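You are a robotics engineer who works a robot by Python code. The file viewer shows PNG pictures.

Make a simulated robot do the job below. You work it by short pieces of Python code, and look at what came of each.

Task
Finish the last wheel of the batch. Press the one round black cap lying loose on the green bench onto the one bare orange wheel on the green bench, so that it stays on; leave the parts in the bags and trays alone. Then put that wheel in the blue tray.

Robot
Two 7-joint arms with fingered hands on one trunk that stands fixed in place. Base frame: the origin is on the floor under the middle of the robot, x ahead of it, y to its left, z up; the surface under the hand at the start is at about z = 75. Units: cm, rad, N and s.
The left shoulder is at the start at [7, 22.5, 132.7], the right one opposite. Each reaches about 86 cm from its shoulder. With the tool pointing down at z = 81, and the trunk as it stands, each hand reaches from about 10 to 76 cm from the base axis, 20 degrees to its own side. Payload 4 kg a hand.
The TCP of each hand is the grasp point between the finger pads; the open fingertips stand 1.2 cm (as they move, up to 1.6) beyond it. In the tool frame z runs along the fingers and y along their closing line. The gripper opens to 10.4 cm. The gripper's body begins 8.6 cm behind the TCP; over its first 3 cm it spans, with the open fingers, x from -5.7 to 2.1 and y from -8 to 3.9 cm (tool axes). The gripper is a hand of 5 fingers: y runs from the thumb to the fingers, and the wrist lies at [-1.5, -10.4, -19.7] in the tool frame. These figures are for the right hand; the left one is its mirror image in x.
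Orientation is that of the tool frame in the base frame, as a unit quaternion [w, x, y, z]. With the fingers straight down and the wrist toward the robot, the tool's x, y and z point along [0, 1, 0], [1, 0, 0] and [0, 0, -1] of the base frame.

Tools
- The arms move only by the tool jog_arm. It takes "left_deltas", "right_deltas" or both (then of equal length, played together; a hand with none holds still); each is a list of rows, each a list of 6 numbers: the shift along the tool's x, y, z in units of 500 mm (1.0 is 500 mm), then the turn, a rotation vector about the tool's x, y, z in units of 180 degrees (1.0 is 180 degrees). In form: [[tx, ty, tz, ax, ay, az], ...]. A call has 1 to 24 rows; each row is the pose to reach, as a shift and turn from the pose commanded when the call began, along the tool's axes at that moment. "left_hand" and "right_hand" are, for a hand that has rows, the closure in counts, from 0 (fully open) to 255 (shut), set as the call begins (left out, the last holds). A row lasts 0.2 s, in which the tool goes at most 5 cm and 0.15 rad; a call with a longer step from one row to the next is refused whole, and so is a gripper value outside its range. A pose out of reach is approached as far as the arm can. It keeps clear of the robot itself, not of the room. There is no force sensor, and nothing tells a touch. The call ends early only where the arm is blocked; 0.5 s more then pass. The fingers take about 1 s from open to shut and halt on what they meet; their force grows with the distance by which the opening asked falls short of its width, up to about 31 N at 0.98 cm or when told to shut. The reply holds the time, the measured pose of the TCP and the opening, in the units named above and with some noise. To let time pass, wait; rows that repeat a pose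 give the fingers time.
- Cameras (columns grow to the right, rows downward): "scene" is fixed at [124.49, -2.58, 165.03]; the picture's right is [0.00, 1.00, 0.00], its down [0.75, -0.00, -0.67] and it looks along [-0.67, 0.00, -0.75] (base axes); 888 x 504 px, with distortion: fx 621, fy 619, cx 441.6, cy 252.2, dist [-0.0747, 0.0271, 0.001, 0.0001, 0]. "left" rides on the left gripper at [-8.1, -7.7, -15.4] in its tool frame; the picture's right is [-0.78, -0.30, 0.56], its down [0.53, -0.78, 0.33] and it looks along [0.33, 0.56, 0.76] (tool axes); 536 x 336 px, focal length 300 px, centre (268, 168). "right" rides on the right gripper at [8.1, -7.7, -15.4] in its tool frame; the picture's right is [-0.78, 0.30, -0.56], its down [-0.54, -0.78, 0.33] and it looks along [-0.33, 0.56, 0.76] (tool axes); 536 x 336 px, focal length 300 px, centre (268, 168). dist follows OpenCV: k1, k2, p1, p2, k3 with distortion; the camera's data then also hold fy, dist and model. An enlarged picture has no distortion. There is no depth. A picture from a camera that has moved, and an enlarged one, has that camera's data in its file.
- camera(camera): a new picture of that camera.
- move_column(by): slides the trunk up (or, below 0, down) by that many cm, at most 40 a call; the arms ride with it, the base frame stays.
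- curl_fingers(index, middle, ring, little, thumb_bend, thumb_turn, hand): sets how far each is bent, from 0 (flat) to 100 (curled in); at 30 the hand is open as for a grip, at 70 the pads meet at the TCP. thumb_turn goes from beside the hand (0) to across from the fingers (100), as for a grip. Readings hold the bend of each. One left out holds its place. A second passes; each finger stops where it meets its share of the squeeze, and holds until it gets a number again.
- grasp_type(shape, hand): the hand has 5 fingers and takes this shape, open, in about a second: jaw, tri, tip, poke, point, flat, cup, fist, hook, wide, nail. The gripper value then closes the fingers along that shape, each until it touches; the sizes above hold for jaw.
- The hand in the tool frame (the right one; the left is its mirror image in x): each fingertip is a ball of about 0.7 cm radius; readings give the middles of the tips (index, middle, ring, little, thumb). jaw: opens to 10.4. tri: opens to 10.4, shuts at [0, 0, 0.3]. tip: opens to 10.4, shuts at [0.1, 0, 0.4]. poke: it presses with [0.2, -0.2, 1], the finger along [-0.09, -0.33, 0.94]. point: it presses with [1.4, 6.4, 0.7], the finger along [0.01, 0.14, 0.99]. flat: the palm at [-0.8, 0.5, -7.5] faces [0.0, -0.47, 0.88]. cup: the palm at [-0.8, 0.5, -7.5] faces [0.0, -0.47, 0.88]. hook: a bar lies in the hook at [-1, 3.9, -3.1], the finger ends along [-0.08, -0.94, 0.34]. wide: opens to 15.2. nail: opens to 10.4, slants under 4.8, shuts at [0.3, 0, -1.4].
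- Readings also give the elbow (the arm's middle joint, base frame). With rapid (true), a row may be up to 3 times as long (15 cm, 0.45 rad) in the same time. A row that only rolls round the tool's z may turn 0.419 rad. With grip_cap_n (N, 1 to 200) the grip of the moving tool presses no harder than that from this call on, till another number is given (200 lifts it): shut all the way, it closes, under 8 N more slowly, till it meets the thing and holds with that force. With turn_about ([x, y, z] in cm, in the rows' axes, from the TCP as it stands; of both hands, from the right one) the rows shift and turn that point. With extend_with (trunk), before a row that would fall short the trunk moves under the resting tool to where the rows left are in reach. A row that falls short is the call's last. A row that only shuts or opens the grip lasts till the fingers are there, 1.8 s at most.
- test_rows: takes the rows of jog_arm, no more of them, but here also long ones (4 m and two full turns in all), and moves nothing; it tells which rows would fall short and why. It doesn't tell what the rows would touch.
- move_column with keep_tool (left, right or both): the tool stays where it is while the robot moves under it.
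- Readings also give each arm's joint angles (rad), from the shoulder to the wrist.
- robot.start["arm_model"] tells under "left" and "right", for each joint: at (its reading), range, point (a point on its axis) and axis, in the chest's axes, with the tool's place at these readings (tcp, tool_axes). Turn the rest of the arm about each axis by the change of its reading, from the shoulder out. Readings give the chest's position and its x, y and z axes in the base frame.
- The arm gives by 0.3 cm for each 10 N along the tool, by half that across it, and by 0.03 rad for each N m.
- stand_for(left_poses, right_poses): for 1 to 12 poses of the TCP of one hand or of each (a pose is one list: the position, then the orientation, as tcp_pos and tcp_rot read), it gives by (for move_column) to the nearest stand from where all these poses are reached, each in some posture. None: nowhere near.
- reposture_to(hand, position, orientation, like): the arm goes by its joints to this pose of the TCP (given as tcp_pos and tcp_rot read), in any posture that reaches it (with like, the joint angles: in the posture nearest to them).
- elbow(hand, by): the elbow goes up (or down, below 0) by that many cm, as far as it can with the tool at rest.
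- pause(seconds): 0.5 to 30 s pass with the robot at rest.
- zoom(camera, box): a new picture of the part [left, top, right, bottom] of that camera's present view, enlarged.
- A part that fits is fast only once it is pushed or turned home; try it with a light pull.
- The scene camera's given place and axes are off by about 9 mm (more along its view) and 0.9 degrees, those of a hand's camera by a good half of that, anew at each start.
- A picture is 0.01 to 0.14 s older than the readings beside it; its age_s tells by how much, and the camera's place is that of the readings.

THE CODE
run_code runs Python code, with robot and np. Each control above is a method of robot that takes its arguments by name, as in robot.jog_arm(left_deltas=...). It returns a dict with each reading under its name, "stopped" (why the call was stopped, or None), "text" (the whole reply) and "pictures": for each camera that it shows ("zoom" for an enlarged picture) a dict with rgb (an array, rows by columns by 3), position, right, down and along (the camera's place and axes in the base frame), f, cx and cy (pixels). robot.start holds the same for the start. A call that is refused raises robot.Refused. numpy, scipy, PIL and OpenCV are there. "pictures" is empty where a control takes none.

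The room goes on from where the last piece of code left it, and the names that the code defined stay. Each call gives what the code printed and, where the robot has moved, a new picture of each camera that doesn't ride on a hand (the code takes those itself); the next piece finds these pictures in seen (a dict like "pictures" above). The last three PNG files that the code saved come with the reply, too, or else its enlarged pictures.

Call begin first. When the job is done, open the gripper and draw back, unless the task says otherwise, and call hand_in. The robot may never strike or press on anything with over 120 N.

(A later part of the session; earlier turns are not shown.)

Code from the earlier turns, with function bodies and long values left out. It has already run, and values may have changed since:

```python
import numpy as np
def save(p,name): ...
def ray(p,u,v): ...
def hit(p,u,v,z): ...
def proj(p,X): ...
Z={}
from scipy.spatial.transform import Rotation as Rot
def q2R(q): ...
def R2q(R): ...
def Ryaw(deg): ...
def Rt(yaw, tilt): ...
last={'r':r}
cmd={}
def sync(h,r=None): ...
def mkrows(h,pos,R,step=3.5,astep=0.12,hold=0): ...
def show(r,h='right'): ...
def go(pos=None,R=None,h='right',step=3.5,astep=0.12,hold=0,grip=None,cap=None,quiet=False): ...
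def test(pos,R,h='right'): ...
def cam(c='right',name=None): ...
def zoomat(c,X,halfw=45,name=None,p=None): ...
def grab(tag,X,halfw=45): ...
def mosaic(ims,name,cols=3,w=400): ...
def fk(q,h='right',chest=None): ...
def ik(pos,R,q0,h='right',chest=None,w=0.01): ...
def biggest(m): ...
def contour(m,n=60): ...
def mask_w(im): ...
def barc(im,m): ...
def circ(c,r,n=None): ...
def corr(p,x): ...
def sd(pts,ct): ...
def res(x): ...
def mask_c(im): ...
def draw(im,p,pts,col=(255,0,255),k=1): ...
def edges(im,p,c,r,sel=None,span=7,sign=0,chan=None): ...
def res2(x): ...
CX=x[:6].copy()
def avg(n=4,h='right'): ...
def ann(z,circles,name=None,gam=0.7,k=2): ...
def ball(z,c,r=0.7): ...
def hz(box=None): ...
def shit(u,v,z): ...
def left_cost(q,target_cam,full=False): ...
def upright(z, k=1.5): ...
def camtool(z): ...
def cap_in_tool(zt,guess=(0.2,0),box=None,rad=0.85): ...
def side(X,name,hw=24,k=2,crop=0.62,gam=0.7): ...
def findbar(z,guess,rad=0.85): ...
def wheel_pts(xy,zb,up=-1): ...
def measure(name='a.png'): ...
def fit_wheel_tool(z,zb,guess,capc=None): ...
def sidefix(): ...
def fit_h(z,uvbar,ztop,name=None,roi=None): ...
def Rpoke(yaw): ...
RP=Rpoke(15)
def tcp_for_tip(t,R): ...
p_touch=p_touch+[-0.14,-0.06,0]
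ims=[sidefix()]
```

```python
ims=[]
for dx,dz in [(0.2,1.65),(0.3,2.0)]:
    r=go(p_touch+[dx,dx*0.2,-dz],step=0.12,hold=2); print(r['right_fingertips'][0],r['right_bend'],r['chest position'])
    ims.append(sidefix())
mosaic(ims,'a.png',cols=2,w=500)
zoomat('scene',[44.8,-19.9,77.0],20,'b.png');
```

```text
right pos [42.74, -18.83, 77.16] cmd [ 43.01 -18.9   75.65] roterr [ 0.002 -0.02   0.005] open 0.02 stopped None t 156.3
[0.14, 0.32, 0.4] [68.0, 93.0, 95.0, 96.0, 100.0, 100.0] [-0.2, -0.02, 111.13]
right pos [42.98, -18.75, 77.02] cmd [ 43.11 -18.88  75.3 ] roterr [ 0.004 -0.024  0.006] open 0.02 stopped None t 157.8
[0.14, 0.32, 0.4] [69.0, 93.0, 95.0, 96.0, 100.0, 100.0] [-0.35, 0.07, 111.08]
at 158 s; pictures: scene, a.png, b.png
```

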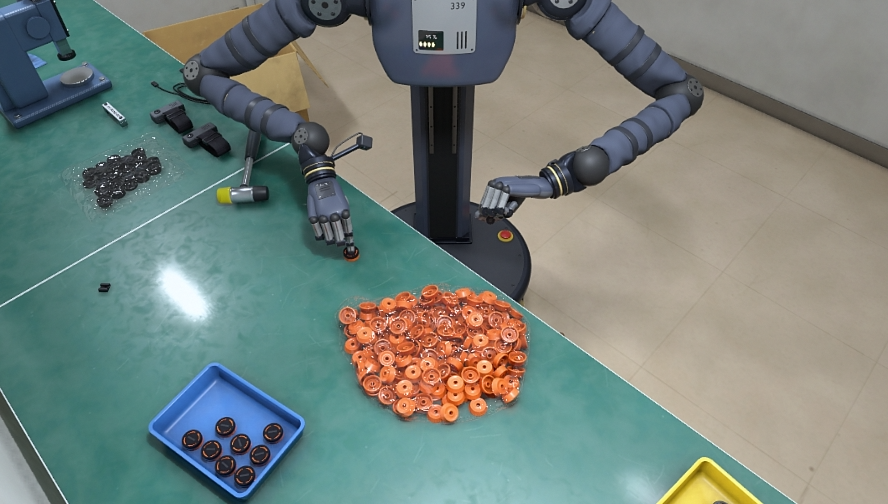

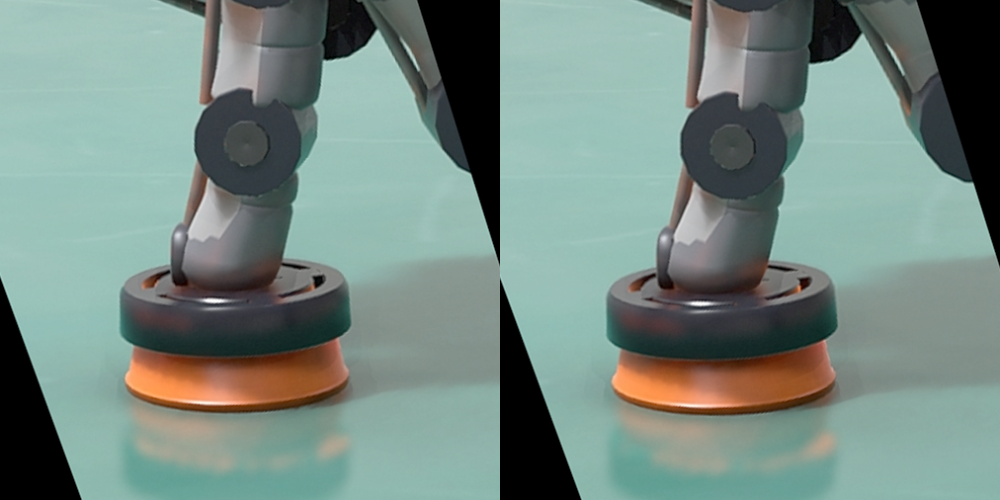

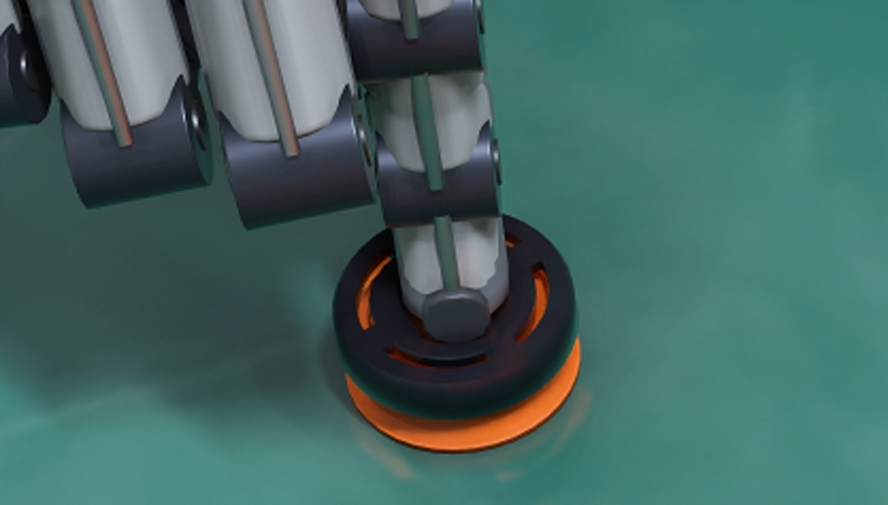

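```python
ims=[]
r=go(p_touch+[0.2,0.05,-0.8],step=0.2); ims.append(sidefix())
r=go(p_touch+[0.15,0.05,0.6],step=0.3); ims.append(sidefix())
go(cmd['right'][0]+[0,0,3.0],step=1)
mosaic(ims,'a.png',cols=2,w=500)
side([43.3,-18.5,76.0],'c.png',28,crop=0.6);
zs=zoomat('scene',[45.1,-19.8,76.3],20); print(fit_h(zs,proj(zs,[45.1,-19.8,76.45]),76.45,'b.png'))
```

```text
right pos [42.89, -18.77, 77.08] cmd [ 43.01 -18.89  76.5 ] roterr [-0.001 -0.007  0.002] open 0.02 stopped None t 159.6
right pos [42.97, -19.03, 77.93] cmd [ 42.96 -18.89  77.9 ] roterr [-0.002  0.002  0.003] open 0.02 stopped None t 161.1
right pos [42.9, -18.87, 80.92] cmd [ 42.96 -18.89  80.9 ] roterr [-0.004  0.001 -0.001] open 0.02 stopped None t 162.3
(array([ 1.283,  0.   , -0.001]), array([ 44.909, -19.955,  76.45 ]))
at 162 s; pictures: scene, a.png, c.png, b.png
```

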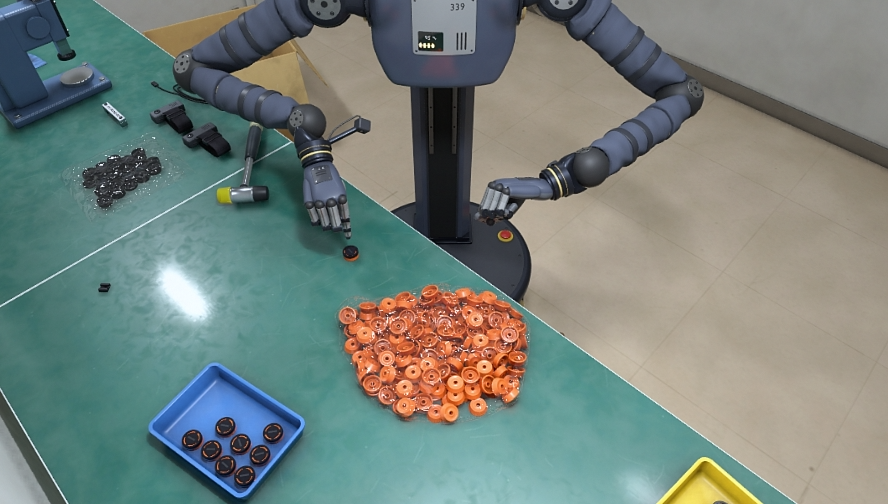

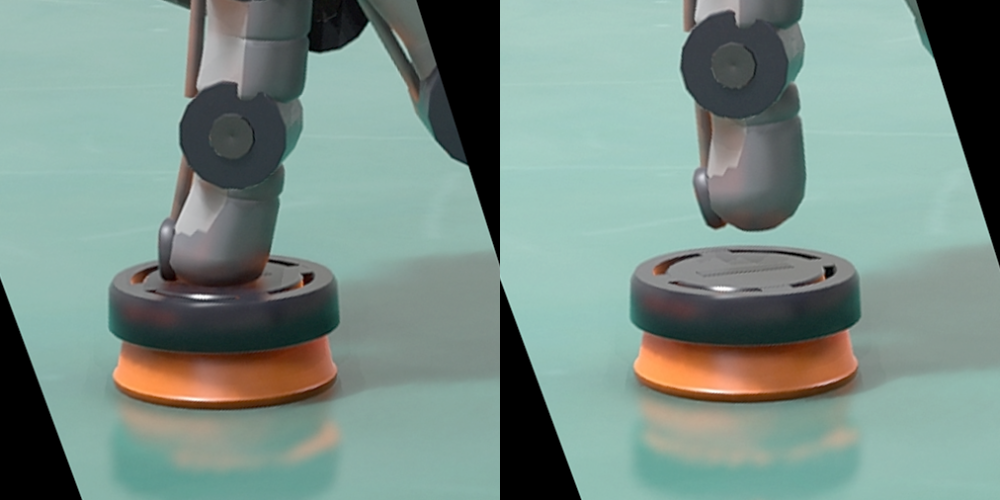

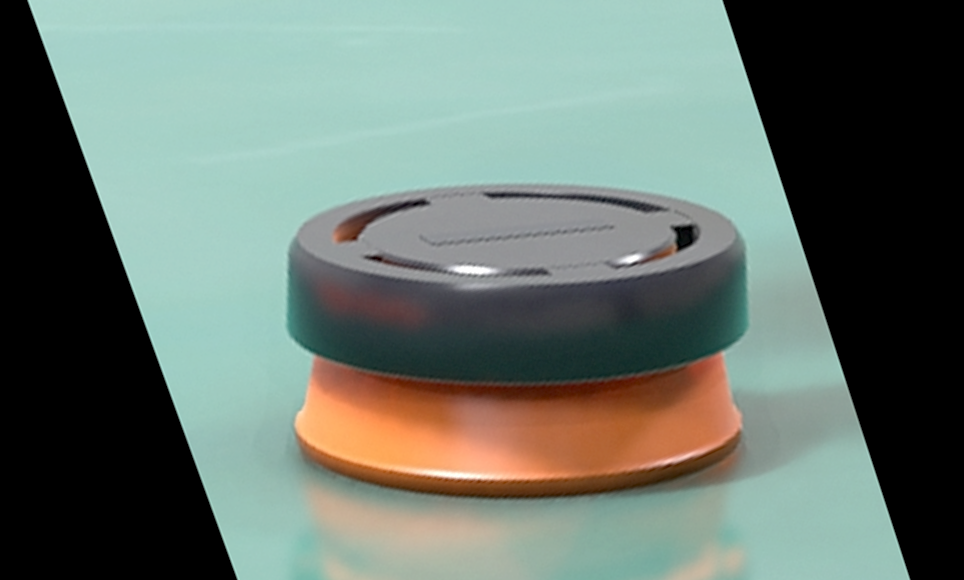

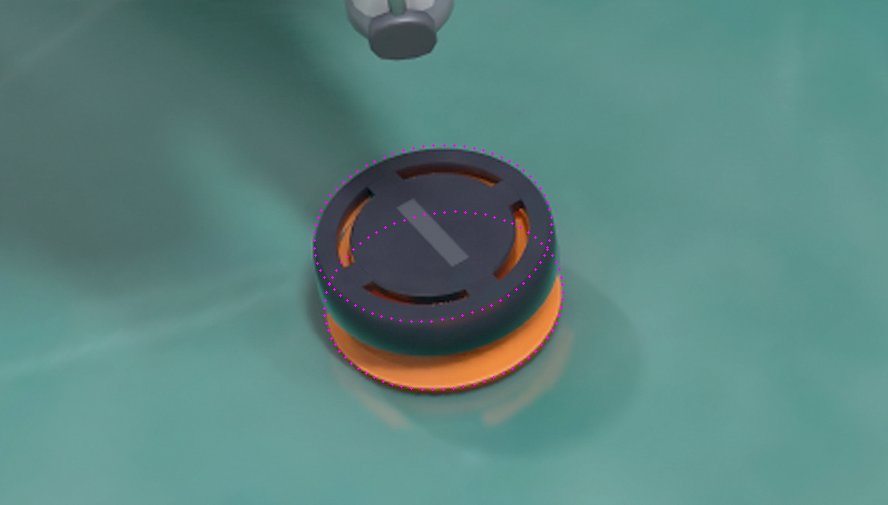

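```python
pt=p_touch+[0.25+0.6,0.02+0.15,0]
go(pt+[0,0,0.6],step=1.0); ims=[sidefix()]
go(pt+[0,0,-0.12],step=0.2,hold=2); ims.append(sidefix())
go(pt+[0,0,-0.3],step=0.2,hold=2); ims.append(sidefix())
go(pt+[0,0,1.0],step=0.3); ims.append(sidefix())
mosaic(ims,'a.png',cols=2,w=500)
```

```text
right pos [43.58, -18.69, 77.99] cmd [ 43.66 -18.77  77.9 ] roterr [-0.003  0.003 -0.   ] open 0.02 stopped None t 163.5
right pos [43.66, -18.72, 77.22] cmd [ 43.66 -18.77  77.18] roterr [-0.004  0.001 -0.001] open 0.02 stopped None t 164.9
right pos [43.62, -18.72, 77.23] cmd [ 43.66 -18.77  77.  ] roterr [-0.004 -0.001 -0.001] open 0.02 stopped None t 165.8
right pos [43.72, -18.75, 78.42] cmd [ 43.66 -18.77  78.3 ] roterr [-0.003  0.003 -0.   ] open 0.02 stopped None t 167.1
at 167 s; pictures: scene, a.png
```

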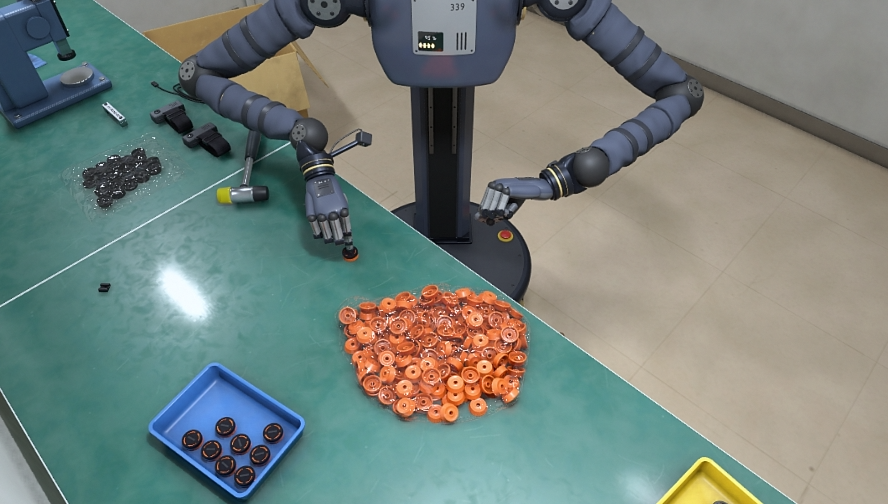

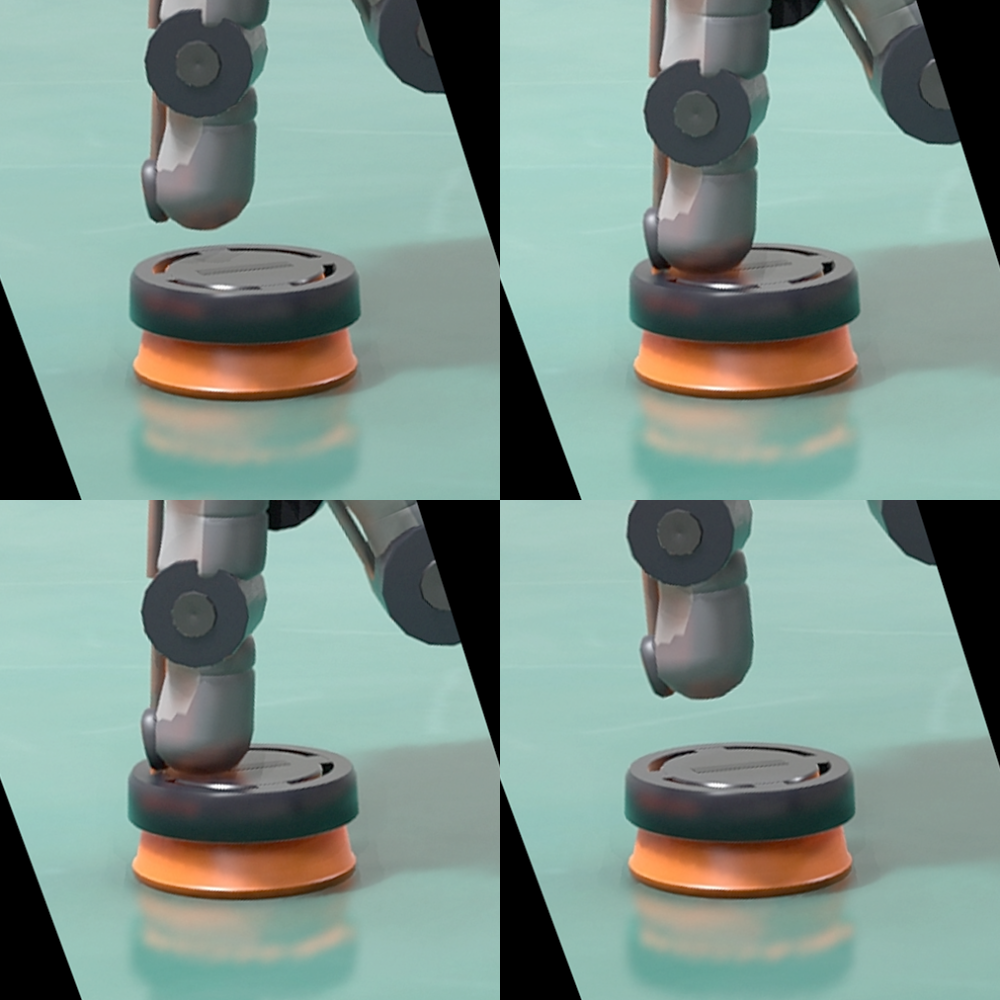

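```python
go([43.12,-18.92,77.6],step=0.4,hold=2)
side([43.2,-18.5,76.8],'c.png',30,crop=0.8);
zoomat('scene',[44.9,-19.9,77.0],20,'b.png');
```

```text
right pos [42.98, -19.07, 77.62] cmd [ 43.12 -18.92  77.6 ] roterr [-0.003  0.003 -0.   ] open 0.02 stopped None t 168.2
at 168 s; pictures: scene, c.png, b.png
```

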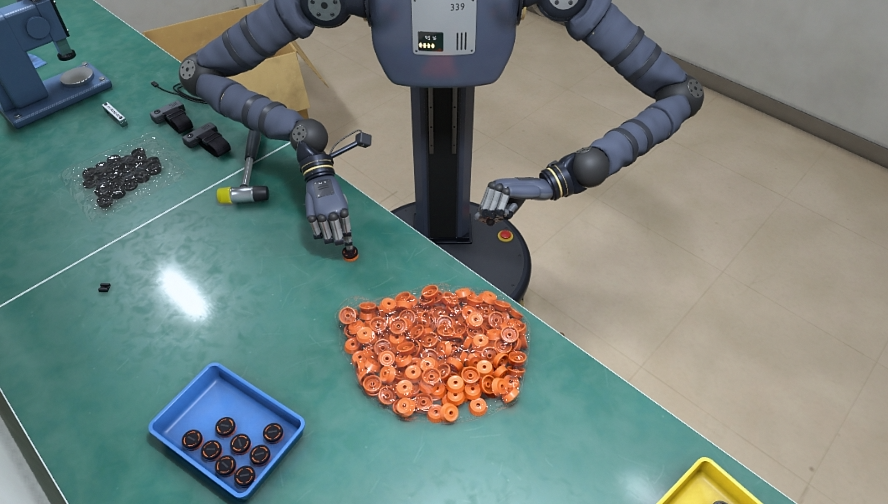

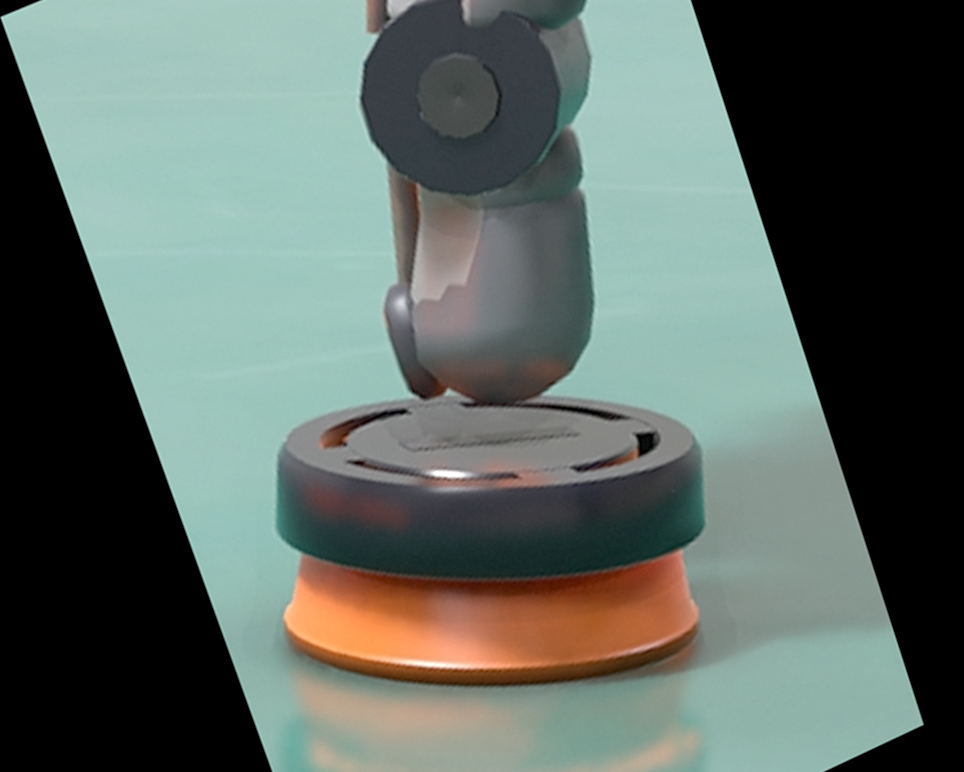

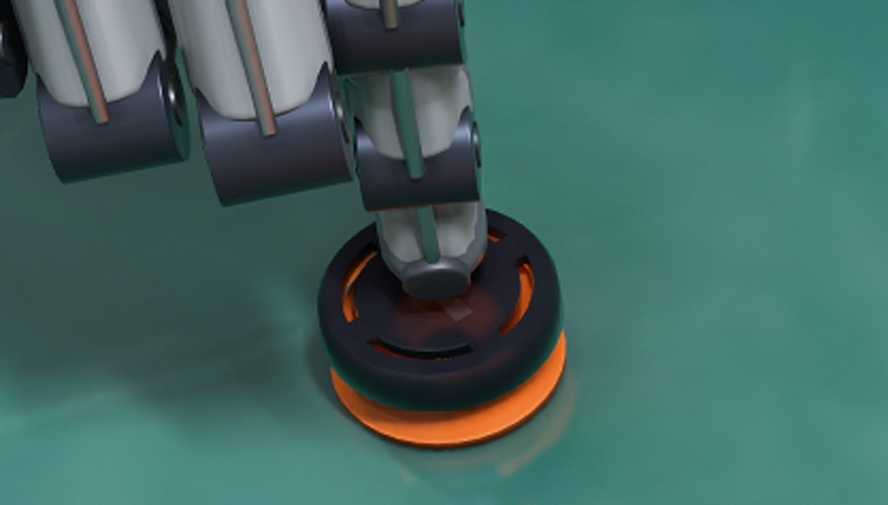

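```python
pt=np.array([43.12,-18.92,77.33]); ims=[]
for dz in [0.5,1.4,2.0,2.4]:
    r=go(pt+[0.14*dz,0.02*dz,-dz],step=0.15,hold=2); print('  over',round(r['right_tcp_pos'][2]-cmd['right'][0][2],2),r['right_fingertips'][0],r['right_bend'][0],r['chest position'],r['right_joint angles'])
    ims.append(sidefix())
    if r['stopped'] or abs(r['right_fingertips'][0][1])>0.6: break
mosaic(ims,'a.png',cols=2,w=500)
zoomat('scene',[44.9,-19.9,77.0],20,'b.png');
```

```text
right pos [43.26, -18.84, 77.33] cmd [ 43.19 -18.91  76.83] roterr [-0.003 -0.007  0.   ] open 0.02 stopped None t 170.3
  over 0.5 [0.18, 0.06, 0.33] 71.0 [-0.16, 0.03, 111.21] [0.014, 1.07, -0.665, 2.335, -0.051, -0.766, 1.117]
right pos [43.45, -18.53, 77.33] cmd [ 43.32 -18.89  75.93] roterr [ 0.005 -0.018  0.008] open 0.02 stopped None t 172.4
  over 1.4 [0.32, -0.54, 0.05] 73.0 [-0.2, 0.12, 111.27] [0.012, 1.059, -0.663, 2.325, -0.061, -0.752, 1.119]
right pos [43.48, -18.46, 77.31] cmd [ 43.4  -18.88  75.33] roterr [ 0.005 -0.026  0.007] open 0.02 stopped None t 173.9
  over 1.98 [0.27, -0.62, -0.04] 74.0 [-0.38, 0.04, 111.07] [0.01, 1.054, -0.661, 2.32, -0.068, -0.745, 1.117]
at 174 s; pictures: scene, a.png, b.png
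```

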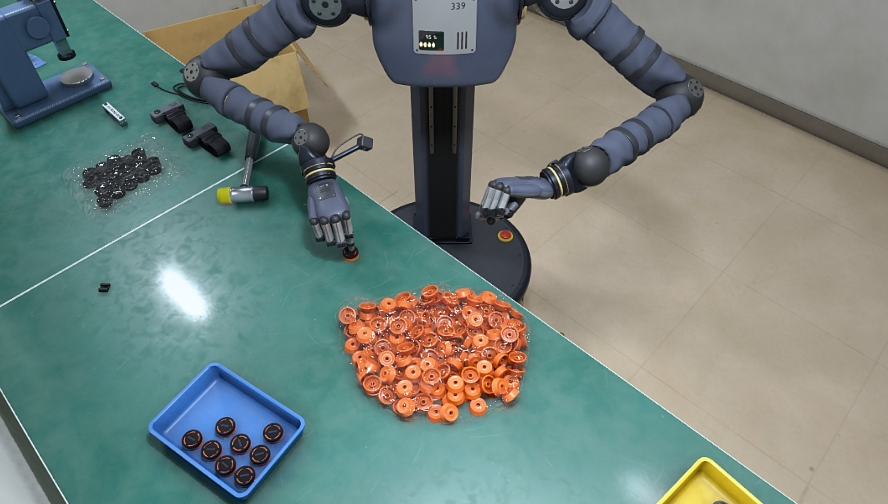

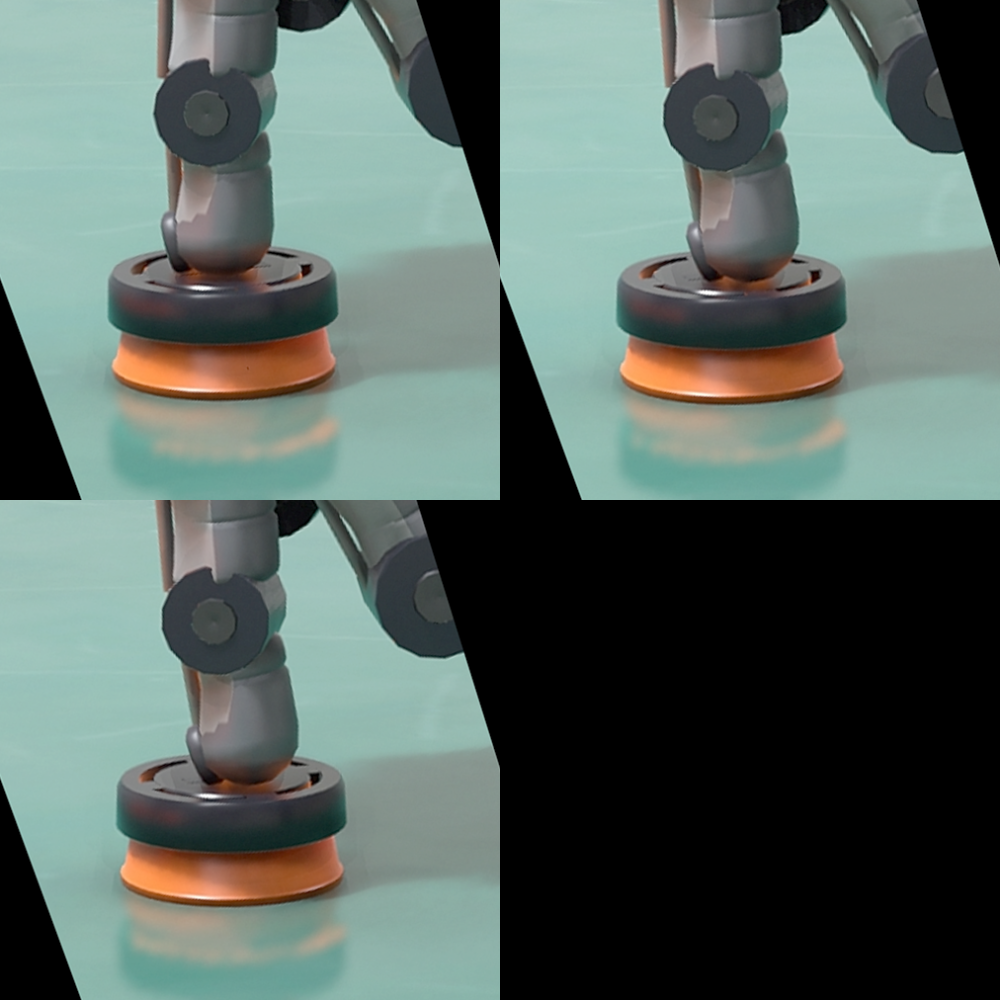

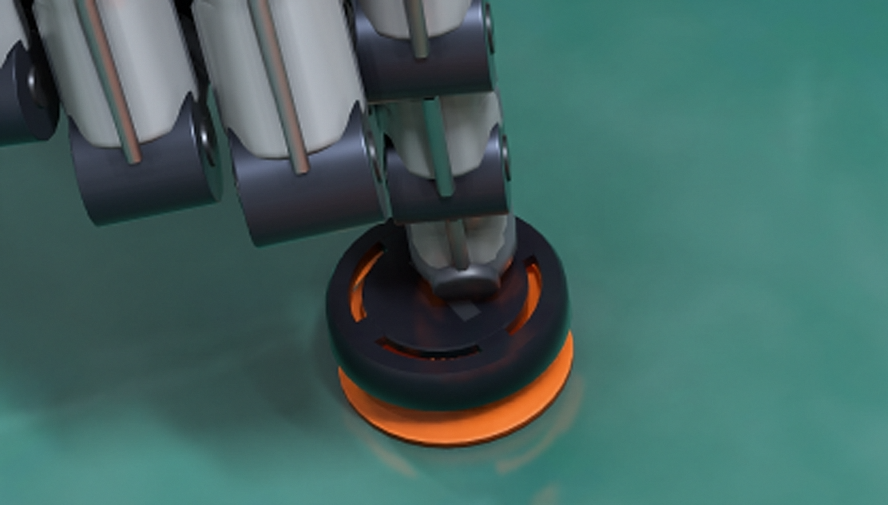

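```python
qa=[0.014,1.07,-0.665,2.335,-0.051,-0.766,1.117]; qb=[0.012,1.059,-0.663,2.325,-0.061,-0.752,1.119]; qc=[0.01,1.054,-0.661,2.32,-0.068,-0.745,1.117]
for q in (qa,qb,qc):
    p,R,pts=fk(q,chest=[0,0,111.15]); print(p,Rot.from_matrix(R@RP.T).as_rotvec())
print(last['r']['chest axes'])
def jac(q):
    p,R,_=fk(q); J=np.zeros((6,7))
    for i in range(7):
        qq=np.array(q,float); qq[i]+=1e-5; p2,R2,_=fk(qq); J[:3,i]=(p2-p)/1e-5/100; J[3:,i]=Rot.from_matrix(R2@R.T).as_rotvec()/1e-5
    return J
J=jac(qa); print('torque per N up',J[2]); 
qcmd,e=ik(fk(qa)[0]+[0.21,0.03,-1.5],fk(qa)[1],np.array(qa)); print('cmd change',qcmd-qa,'deflection',np.array(qc)-qcmd)
r=go(pt+[0.1,0.02,-0.6],step=0.2)
r=go(pt+[0.0,0.0,0.8],step=0.3)
r=go(pt+[0.0,0.0,4.0],step=1.0)
side([43.2,-18.5,76.0],'c.png',28,crop=0.6);
zs=zoomat('scene',[45.0,-19.8,76.3],20); print(fit_h(zs,proj(zs,[45.1,-19.9,76.45]),76.45,'b.png'))
```

```text
[ 43.306 -18.873  77.219] [-0.004 -0.007  0.003]
[ 43.561 -18.663  77.154] [ 0.005 -0.016  0.004]
[ 43.707 -18.618  77.126] [ 0.005 -0.022  0.007]
[[1.0, -0.0001, 0.0023], [0.0001, 1.0, -0.0014], [-0.0023, 0.0014, 1.0]]
torque per N up [ 0.363 -0.036  0.319  0.325 -0.087  0.099  0.016]
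cmd change [-0.014 -0.027 -0.009 -0.042 -0.034  0.03   0.001] deflection [ 0.01   0.011  0.013  0.027  0.017 -0.009 -0.001]
right pos [43.37, -18.72, 77.42] cmd [ 43.22 -18.9   76.73] roterr [ 0.003 -0.005  0.002] open 0.02 stopped None t 175.9
right pos [43.11, -18.89, 78.15] cmd [ 43.12 -18.92  78.13] roterr [-0.001  0.003  0.003] open 0.02 stopped None t 177.3
right pos [43.11, -18.91, 81.36] cmd [ 43.12 -18.92  81.33] roterr [-0.001  0.003  0.003] open 0.02 stopped None t 178.5
(array([ 0.155,  0.   , -0.001]), array([ 45.32 , -20.465,  76.45 ]))
at 178 s; pictures: scene, c.png, b.png
```

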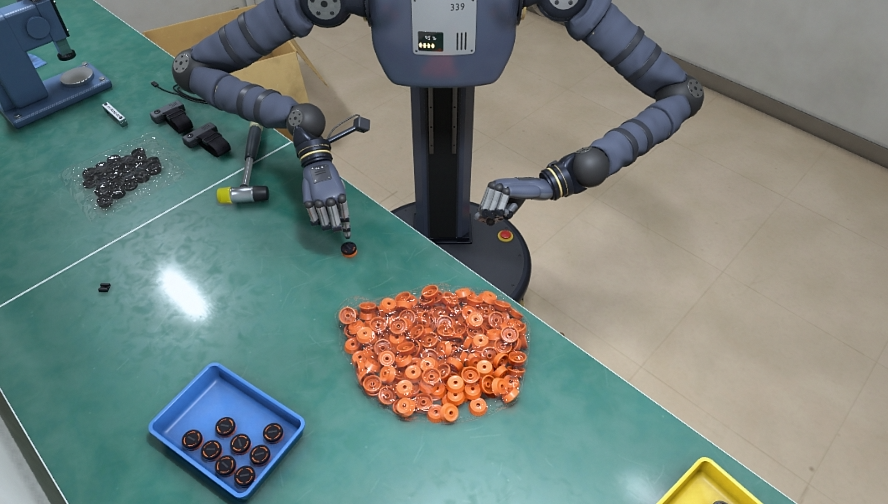

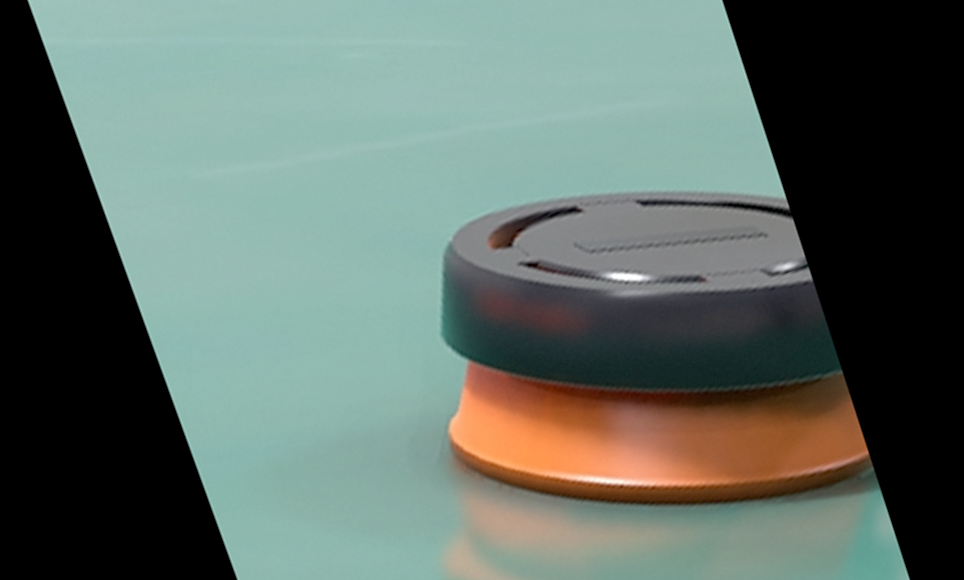

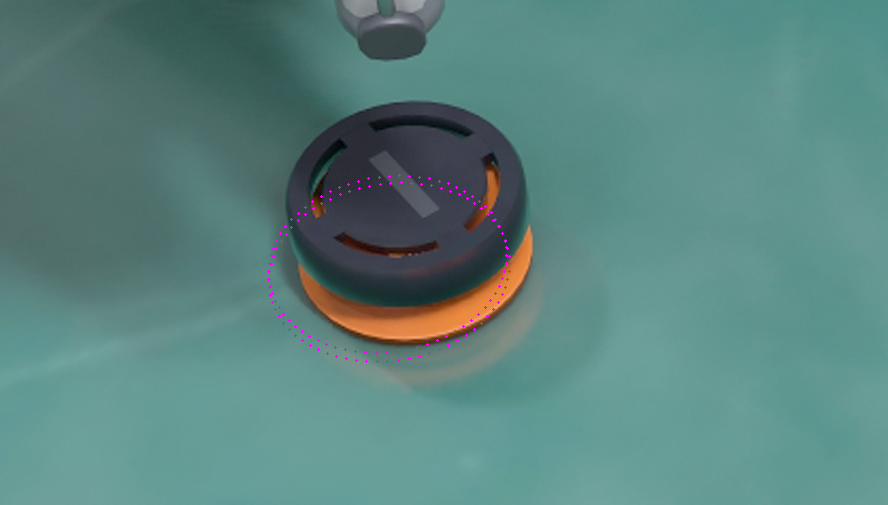

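```python
go([43,-18.8,83],Ryaw(0))
r=robot.grasp_type(shape='tri',hand='right')
r=go(grip=140,cap=8,hold=3); print(r['right_fingertips'],r['right_elbow'],r['right_joint angles'])
go([42.2,-18.8,80],step=1.0)
P,Rm,F=avg(3)
z=camtool(zoomat('right',[42.1,-18.8,76],50)); uv,c=findbar(z,Rm.T@(np.array([42.1,-18.8,76.43])-P)); print(c,P+Rm@c)
ann(z,[circ(c,1.49)],'a.png');
```

```text
right pos [42.96, -18.72, 82.96] cmd [ 43.  -18.8  83. ] roterr [0.001 0.001 0.006] open 0.02 stopped None t 179.8
right pos [42.98, -18.73, 82.94] cmd [ 43.  -18.8  83. ] roterr [0.    0.    0.006] open 4.67 stopped None t 182.8
[[0.88, 2.93, 0.43], [-0.93, 3.12, 0.47], [-2.42, -0.71, -5.47], [-3.63, -0.8, -6.21], [0.02, -3.04, 0.23]] [19.36, -46.35, 91.54] [0.504, 0.843, -0.723, 2.403, 0.482, -1.653, 1.016]
right pos [42.25, -18.82, 79.79] cmd [ 42.2 -18.8  80. ] roterr [0.    0.    0.006] open 4.67 stopped None t 184.0
[-0.307  0.063  3.373] [ 42.314 -19.136  76.43 ]
at 186 s; pictures: scene, a.png
```

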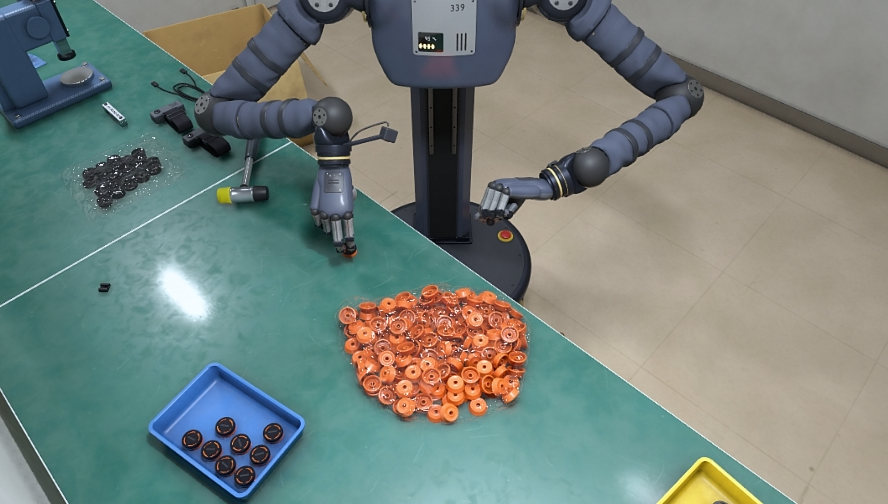

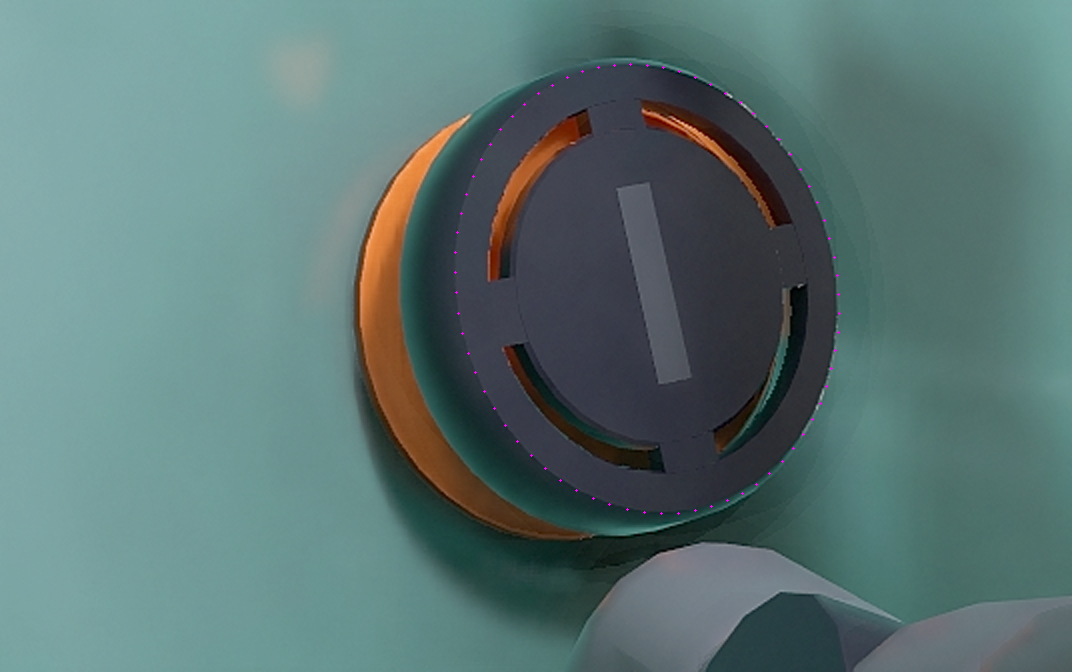

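```python
go([42.22,-19.1,77.5],step=0.8)
go([42.22,-19.1,76.42],step=0.4)
side([42.3,-19.1,76.3],'a.png',44,crop=0.7);
r=go(grip=255,cap=8,hold=6); print(r['right_fingertips'])
side([42.3,-19.1,76.3],'b.png',44,crop=0.7);
r=go([42.22,-19.1,78.2],step=0.4); print(r['right_fingertips'])
side([42.3,-19.1,77.3],'c.png',44,crop=0.7);
```

```text
right pos [42.19, -19.04, 77.34] cmd [ 42.22 -19.1   77.5 ] roterr [0.001 0.001 0.006] open 4.67 stopped None t 186.6
right pos [42.23, -19.07, 76.48] cmd [ 42.22 -19.1   76.42] roterr [0.    0.    0.006] open 4.67 stopped None t 187.5
right pos [42.2, -19.07, 76.5] cmd [ 42.22 -19.1   76.42] roterr [0.    0.    0.006] open 2.3 stopped None t 190.2
[[0.9, 1.88, 0.37], [-0.92, 1.91, 0.36], [-2.53, -0.62, -6.53], [-3.59, -0.63, -6.98], [0.02, -2.05, 0.31]]
right pos [42.29, -19.09, 78.11] cmd [ 42.22 -19.1   78.2 ] roterr [0.    0.003 0.006] open 2.4 stopped None t 191.6
[[0.9, 1.88, 0.37], [-0.92, 1.91, 0.36], [-2.51, -0.41, -6.59], [-3.75, -0.62, -7.04], [0.02, -2.05, 0.31]]
at 192 s; pictures: scene, a.png, b.png, c.png
```

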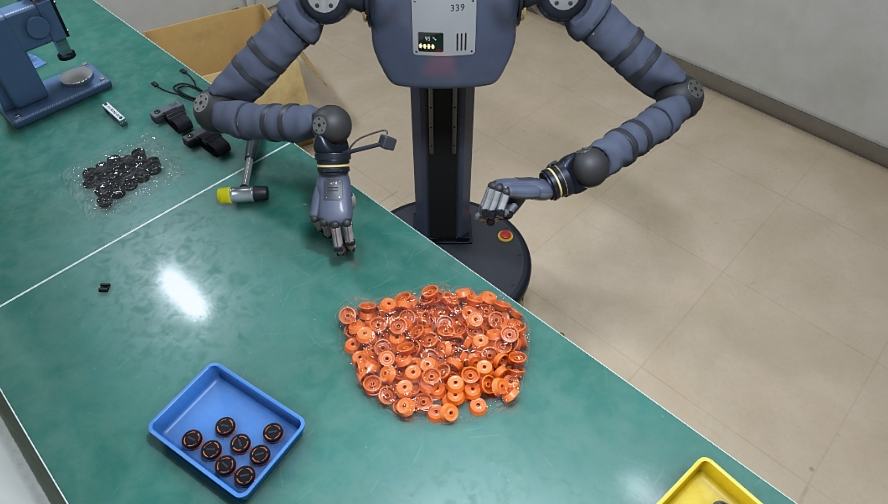

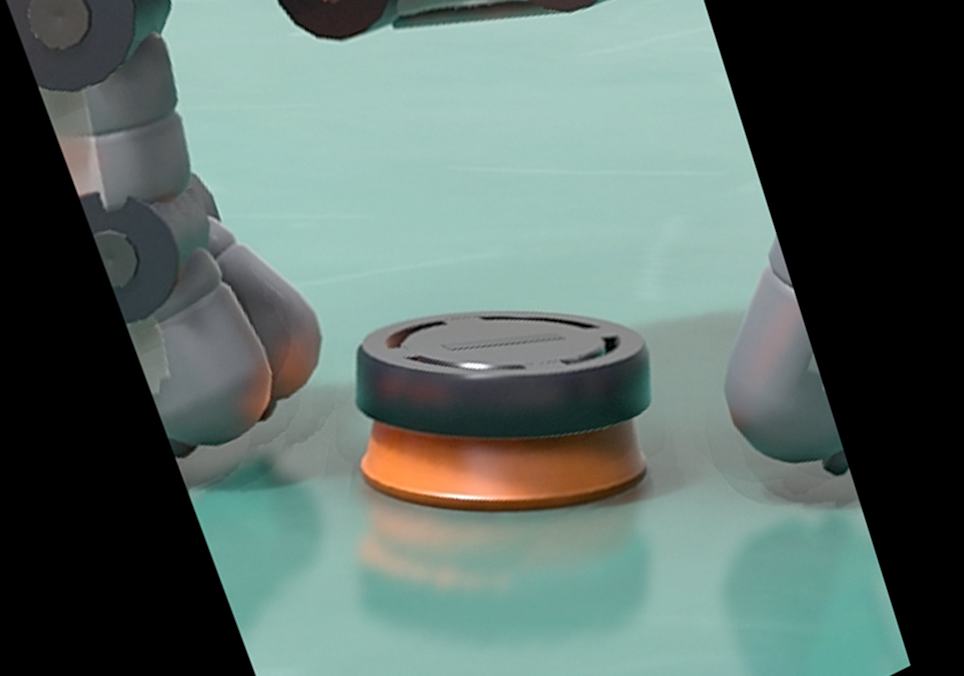

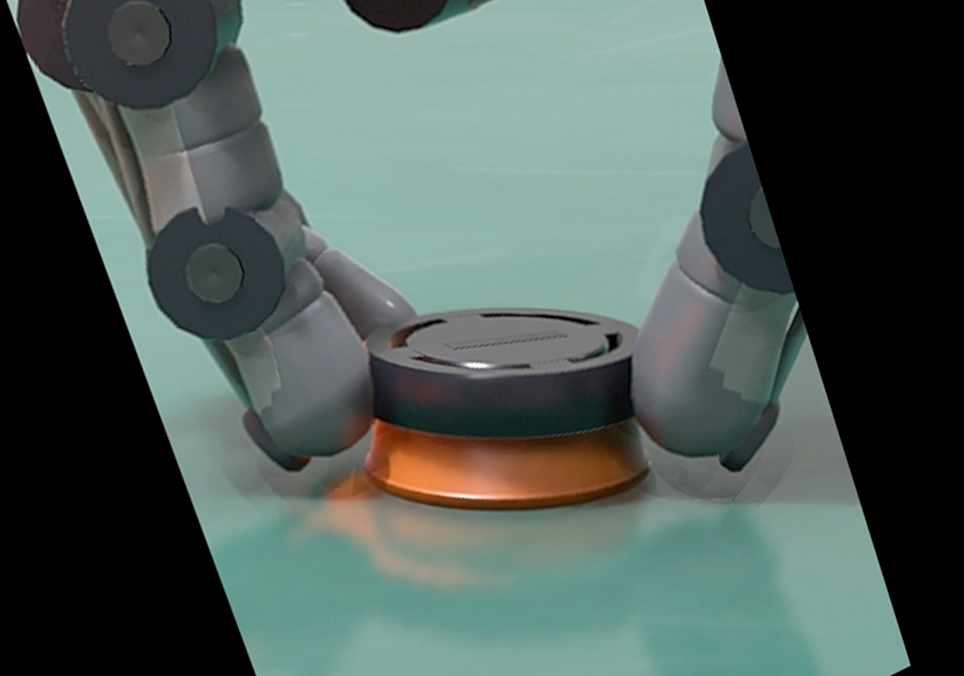

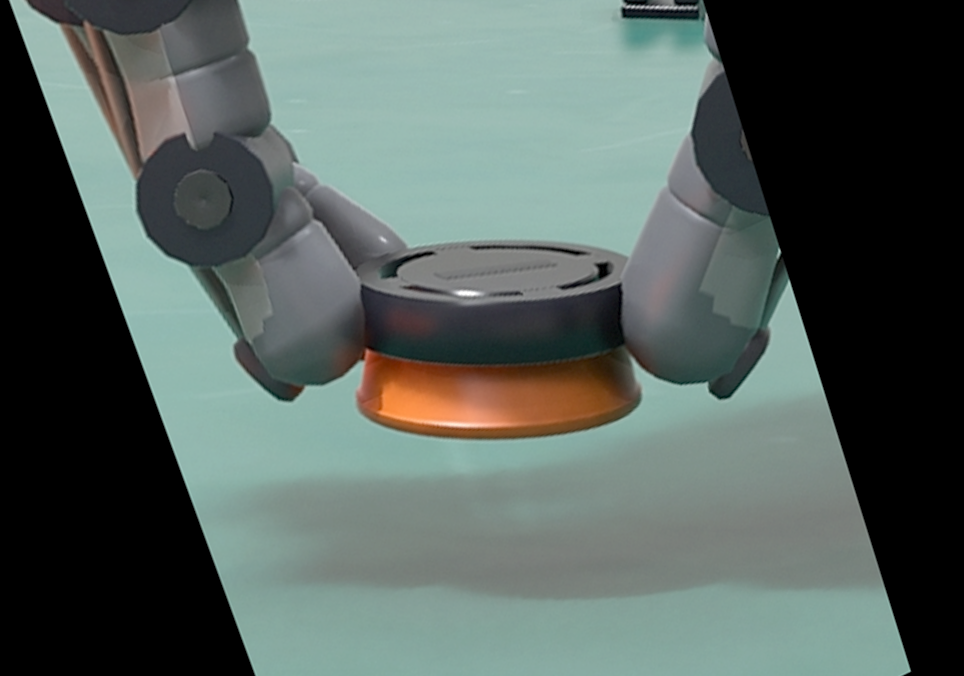

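```python
go([42.22,-19.1,86],step=1.5)
side([42.3,-19.1,85.6],'c.png',44,crop=0.7);
go(cmd['left'][0]+[0,3,12],h='left',step=2.5)
test([65,-38,87],Ryaw(-10))
r=go([65,-38,87],Ryaw(-10),step=2.0); print(r['right_elbow'],r['right_joint angles'],r['right_fingertips'])
P,Rm,F=avg(2)
p=cam('right','a.png')
zt=corr(zoomat('right',[79,-35,77],130),CX); ann(zt,[],'b.png',gam=0.9);
```

```text
right pos [42.38, -19.08, 86.07] cmd [ 42.22 -19.1   86.  ] roterr [0.    0.    0.006] open 2.4 stopped None t 193.3
left pos [45.8, 10.06, 96.22] cmd [45.92  9.97 95.99] roterr [0.001 0.    0.001] open 0.02 stopped None t 194.8
every row is in reach
right fingertips at the last pose, as now bent (base frame): [[66.9, -37.4, 86.6], [66.7, -39.2, 86.7], [64.2, -40.4, 93.6], [63.8, -41.5, 94.0], [62.9, -37.6, 86.7]]
right pos [64.99, -37.83, 87.1] cmd [ 65. -38.  87.] roterr [0.003 0.003 0.   ] open 2.21 stopped None t 198.3
[26.05, -45.44, 97.02] [0.871, 0.808, -0.574, 1.48, 0.735, -1.354, 0.485] [[0.9, 1.88, 0.37], [-0.94, 1.89, 0.37], [-2.51, -0.41, -6.59], [-3.75, -0.62, -7.04], [-0.03, -2.02, 0.28]]
at 199 s; pictures: scene, c.png, a.png, b.png
```

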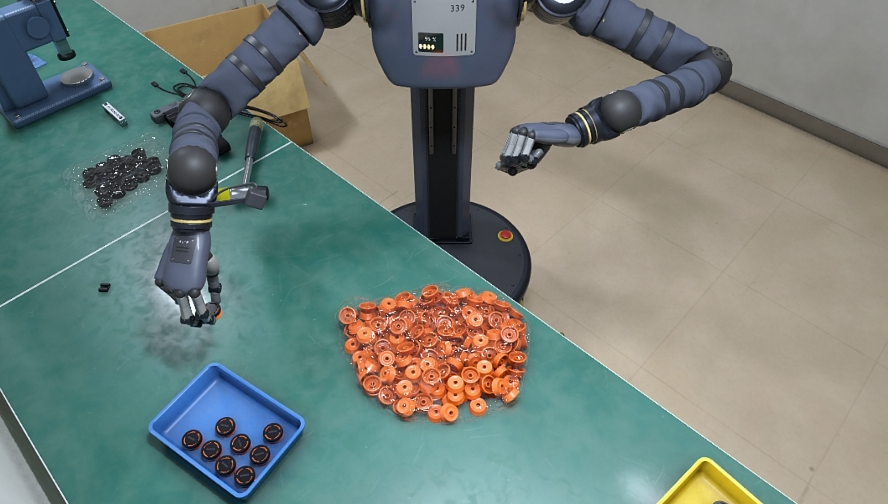

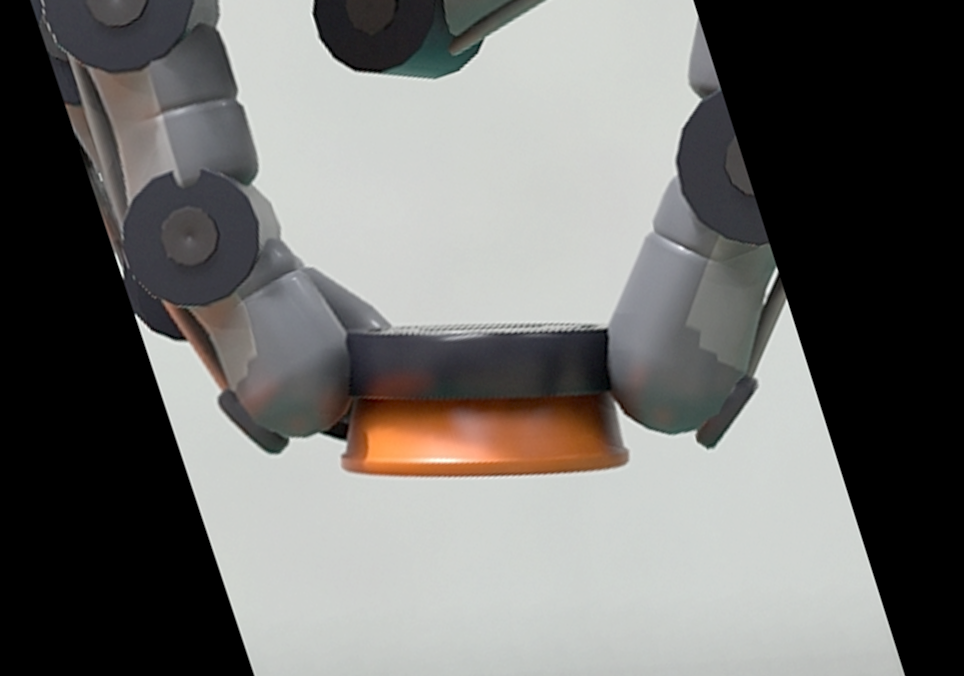

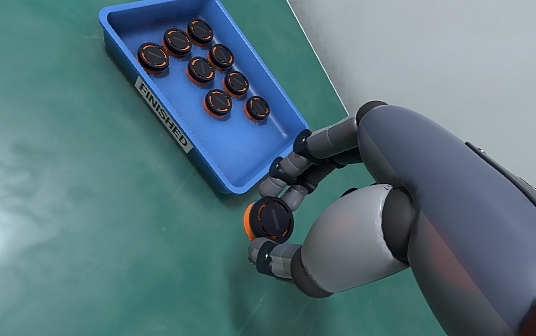

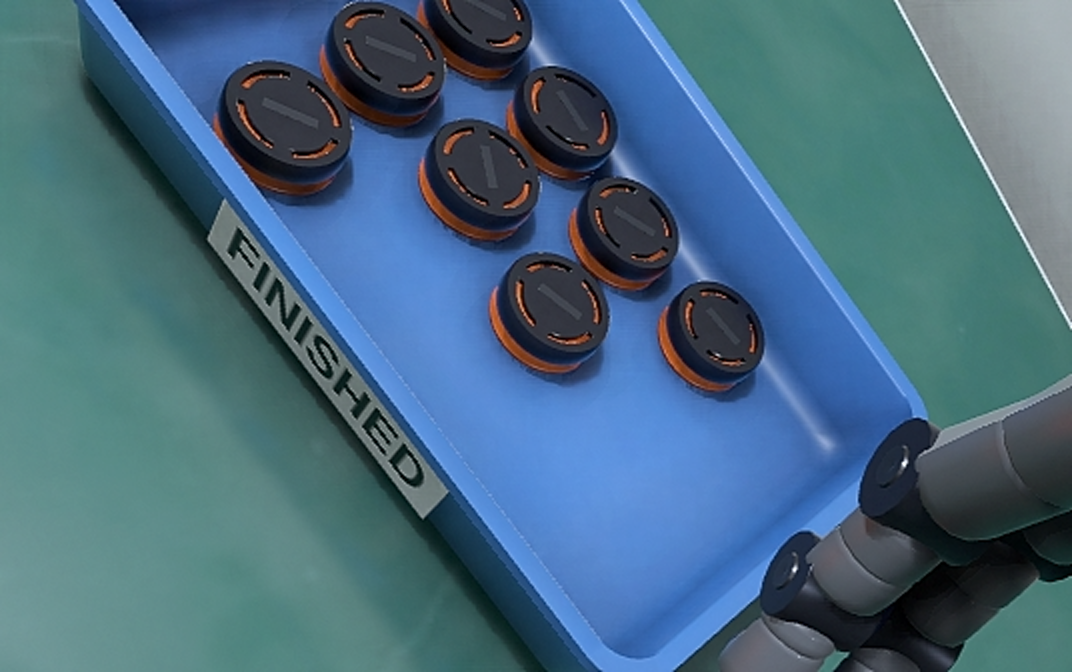

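```python
pc=corr(p,CX)
def tri2(a,ua,b,ub):
    o1,d1=ray(a,*ua);o2,d2=ray(b,*ub); t=np.linalg.lstsq(np.c_[d1,-d2],o2-o1,rcond=None)[0]; return o1+d1*t[0],o2+d2*t[1]
whs=[hit(zt,u/2,v/2,76.5) for u,v in [(560,301),(721,326),(633,220),(489,167),(290,113)]]; print(np.array(whs))
# scene offset from the same wheels
sw=[hit(Z['t'],u,v,76.5) for u,v in [(431,236),(318,280),(382,315),(478,292),(590,253)]]; off=np.mean(np.array(whs)-np.array(sw),0); print(np.array(whs)-np.array(sw))
Zt=dict(Z['t']); Zt['position']=Zt['position']+off
print('corner near',tri2(pc,(238,194),Zt,(397,27)),'corner left',tri2(pc,(99,12),Zt,(697,225)))
for zz in (78.5,79.0): print([hit(Zt,u,v,zz) for u,v in [(397,27),(697,225),(487,478),(174,250)]])
print('floor corner',hit(Zt,405,85,75.3),hit(Zt,228,263,75.3),hit(zt,830/2,450/2,75.3))
z=corr(zoomat('right',whs[0],35),CX); print(fit_h(z,proj(z,whs[0]),76.5)); 
uv,c=findbar(z,whs[0]); ann(z,[circ(c,1.49),circ(c-[0,0,1.07],1.51)[::2],circ(c-[0,0,0.65],1.54)[::2]],'a.png');
```

```text
[[ 80.266 -35.187  76.5  ]
 [ 82.43  -39.959  76.5  ]
 [ 84.258 -36.488  76.5  ]
 [ 83.154 -32.222  76.5  ]
 [ 81.302 -27.37   76.5  ]]
[[-1.104  0.832  0.   ]
 [-1.108  0.779  0.   ]
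 [-0.972  0.868  0.   ]
 [-0.982  0.986  0.   ]
 [-0.934  1.024  0.   ]]
corner near (array([ 69.893, -39.166,  78.091]), array([ 69.898, -38.873,  77.963])) corner left (array([ 80.708, -22.019,  78.443]), array([ 80.786, -22.239,  78.457]))
[array([ 70.229, -38.643,  78.5  ]), array([ 80.807, -22.229,  78.5  ]), array([ 92.286, -29.437,  78.5  ]), array([ 81.984, -45.95 ,  78.5  ])]
[array([ 70.537, -38.43 ,  79.   ]), array([ 81.054, -22.11 ,  79.   ]), array([ 92.466, -29.276,  79.   ]), array([ 82.224, -45.694,  79.   ])]
floor corner [ 71.633 -38.782  75.3  ] [ 81.109 -44.832  75.3  ] [ 81.345 -45.12   75.3  ]
(array([ 1.173, -0.   , -0.002]), array([ 80.261, -35.199,  76.5  ]))
at 199 s; pictures: a.png
```

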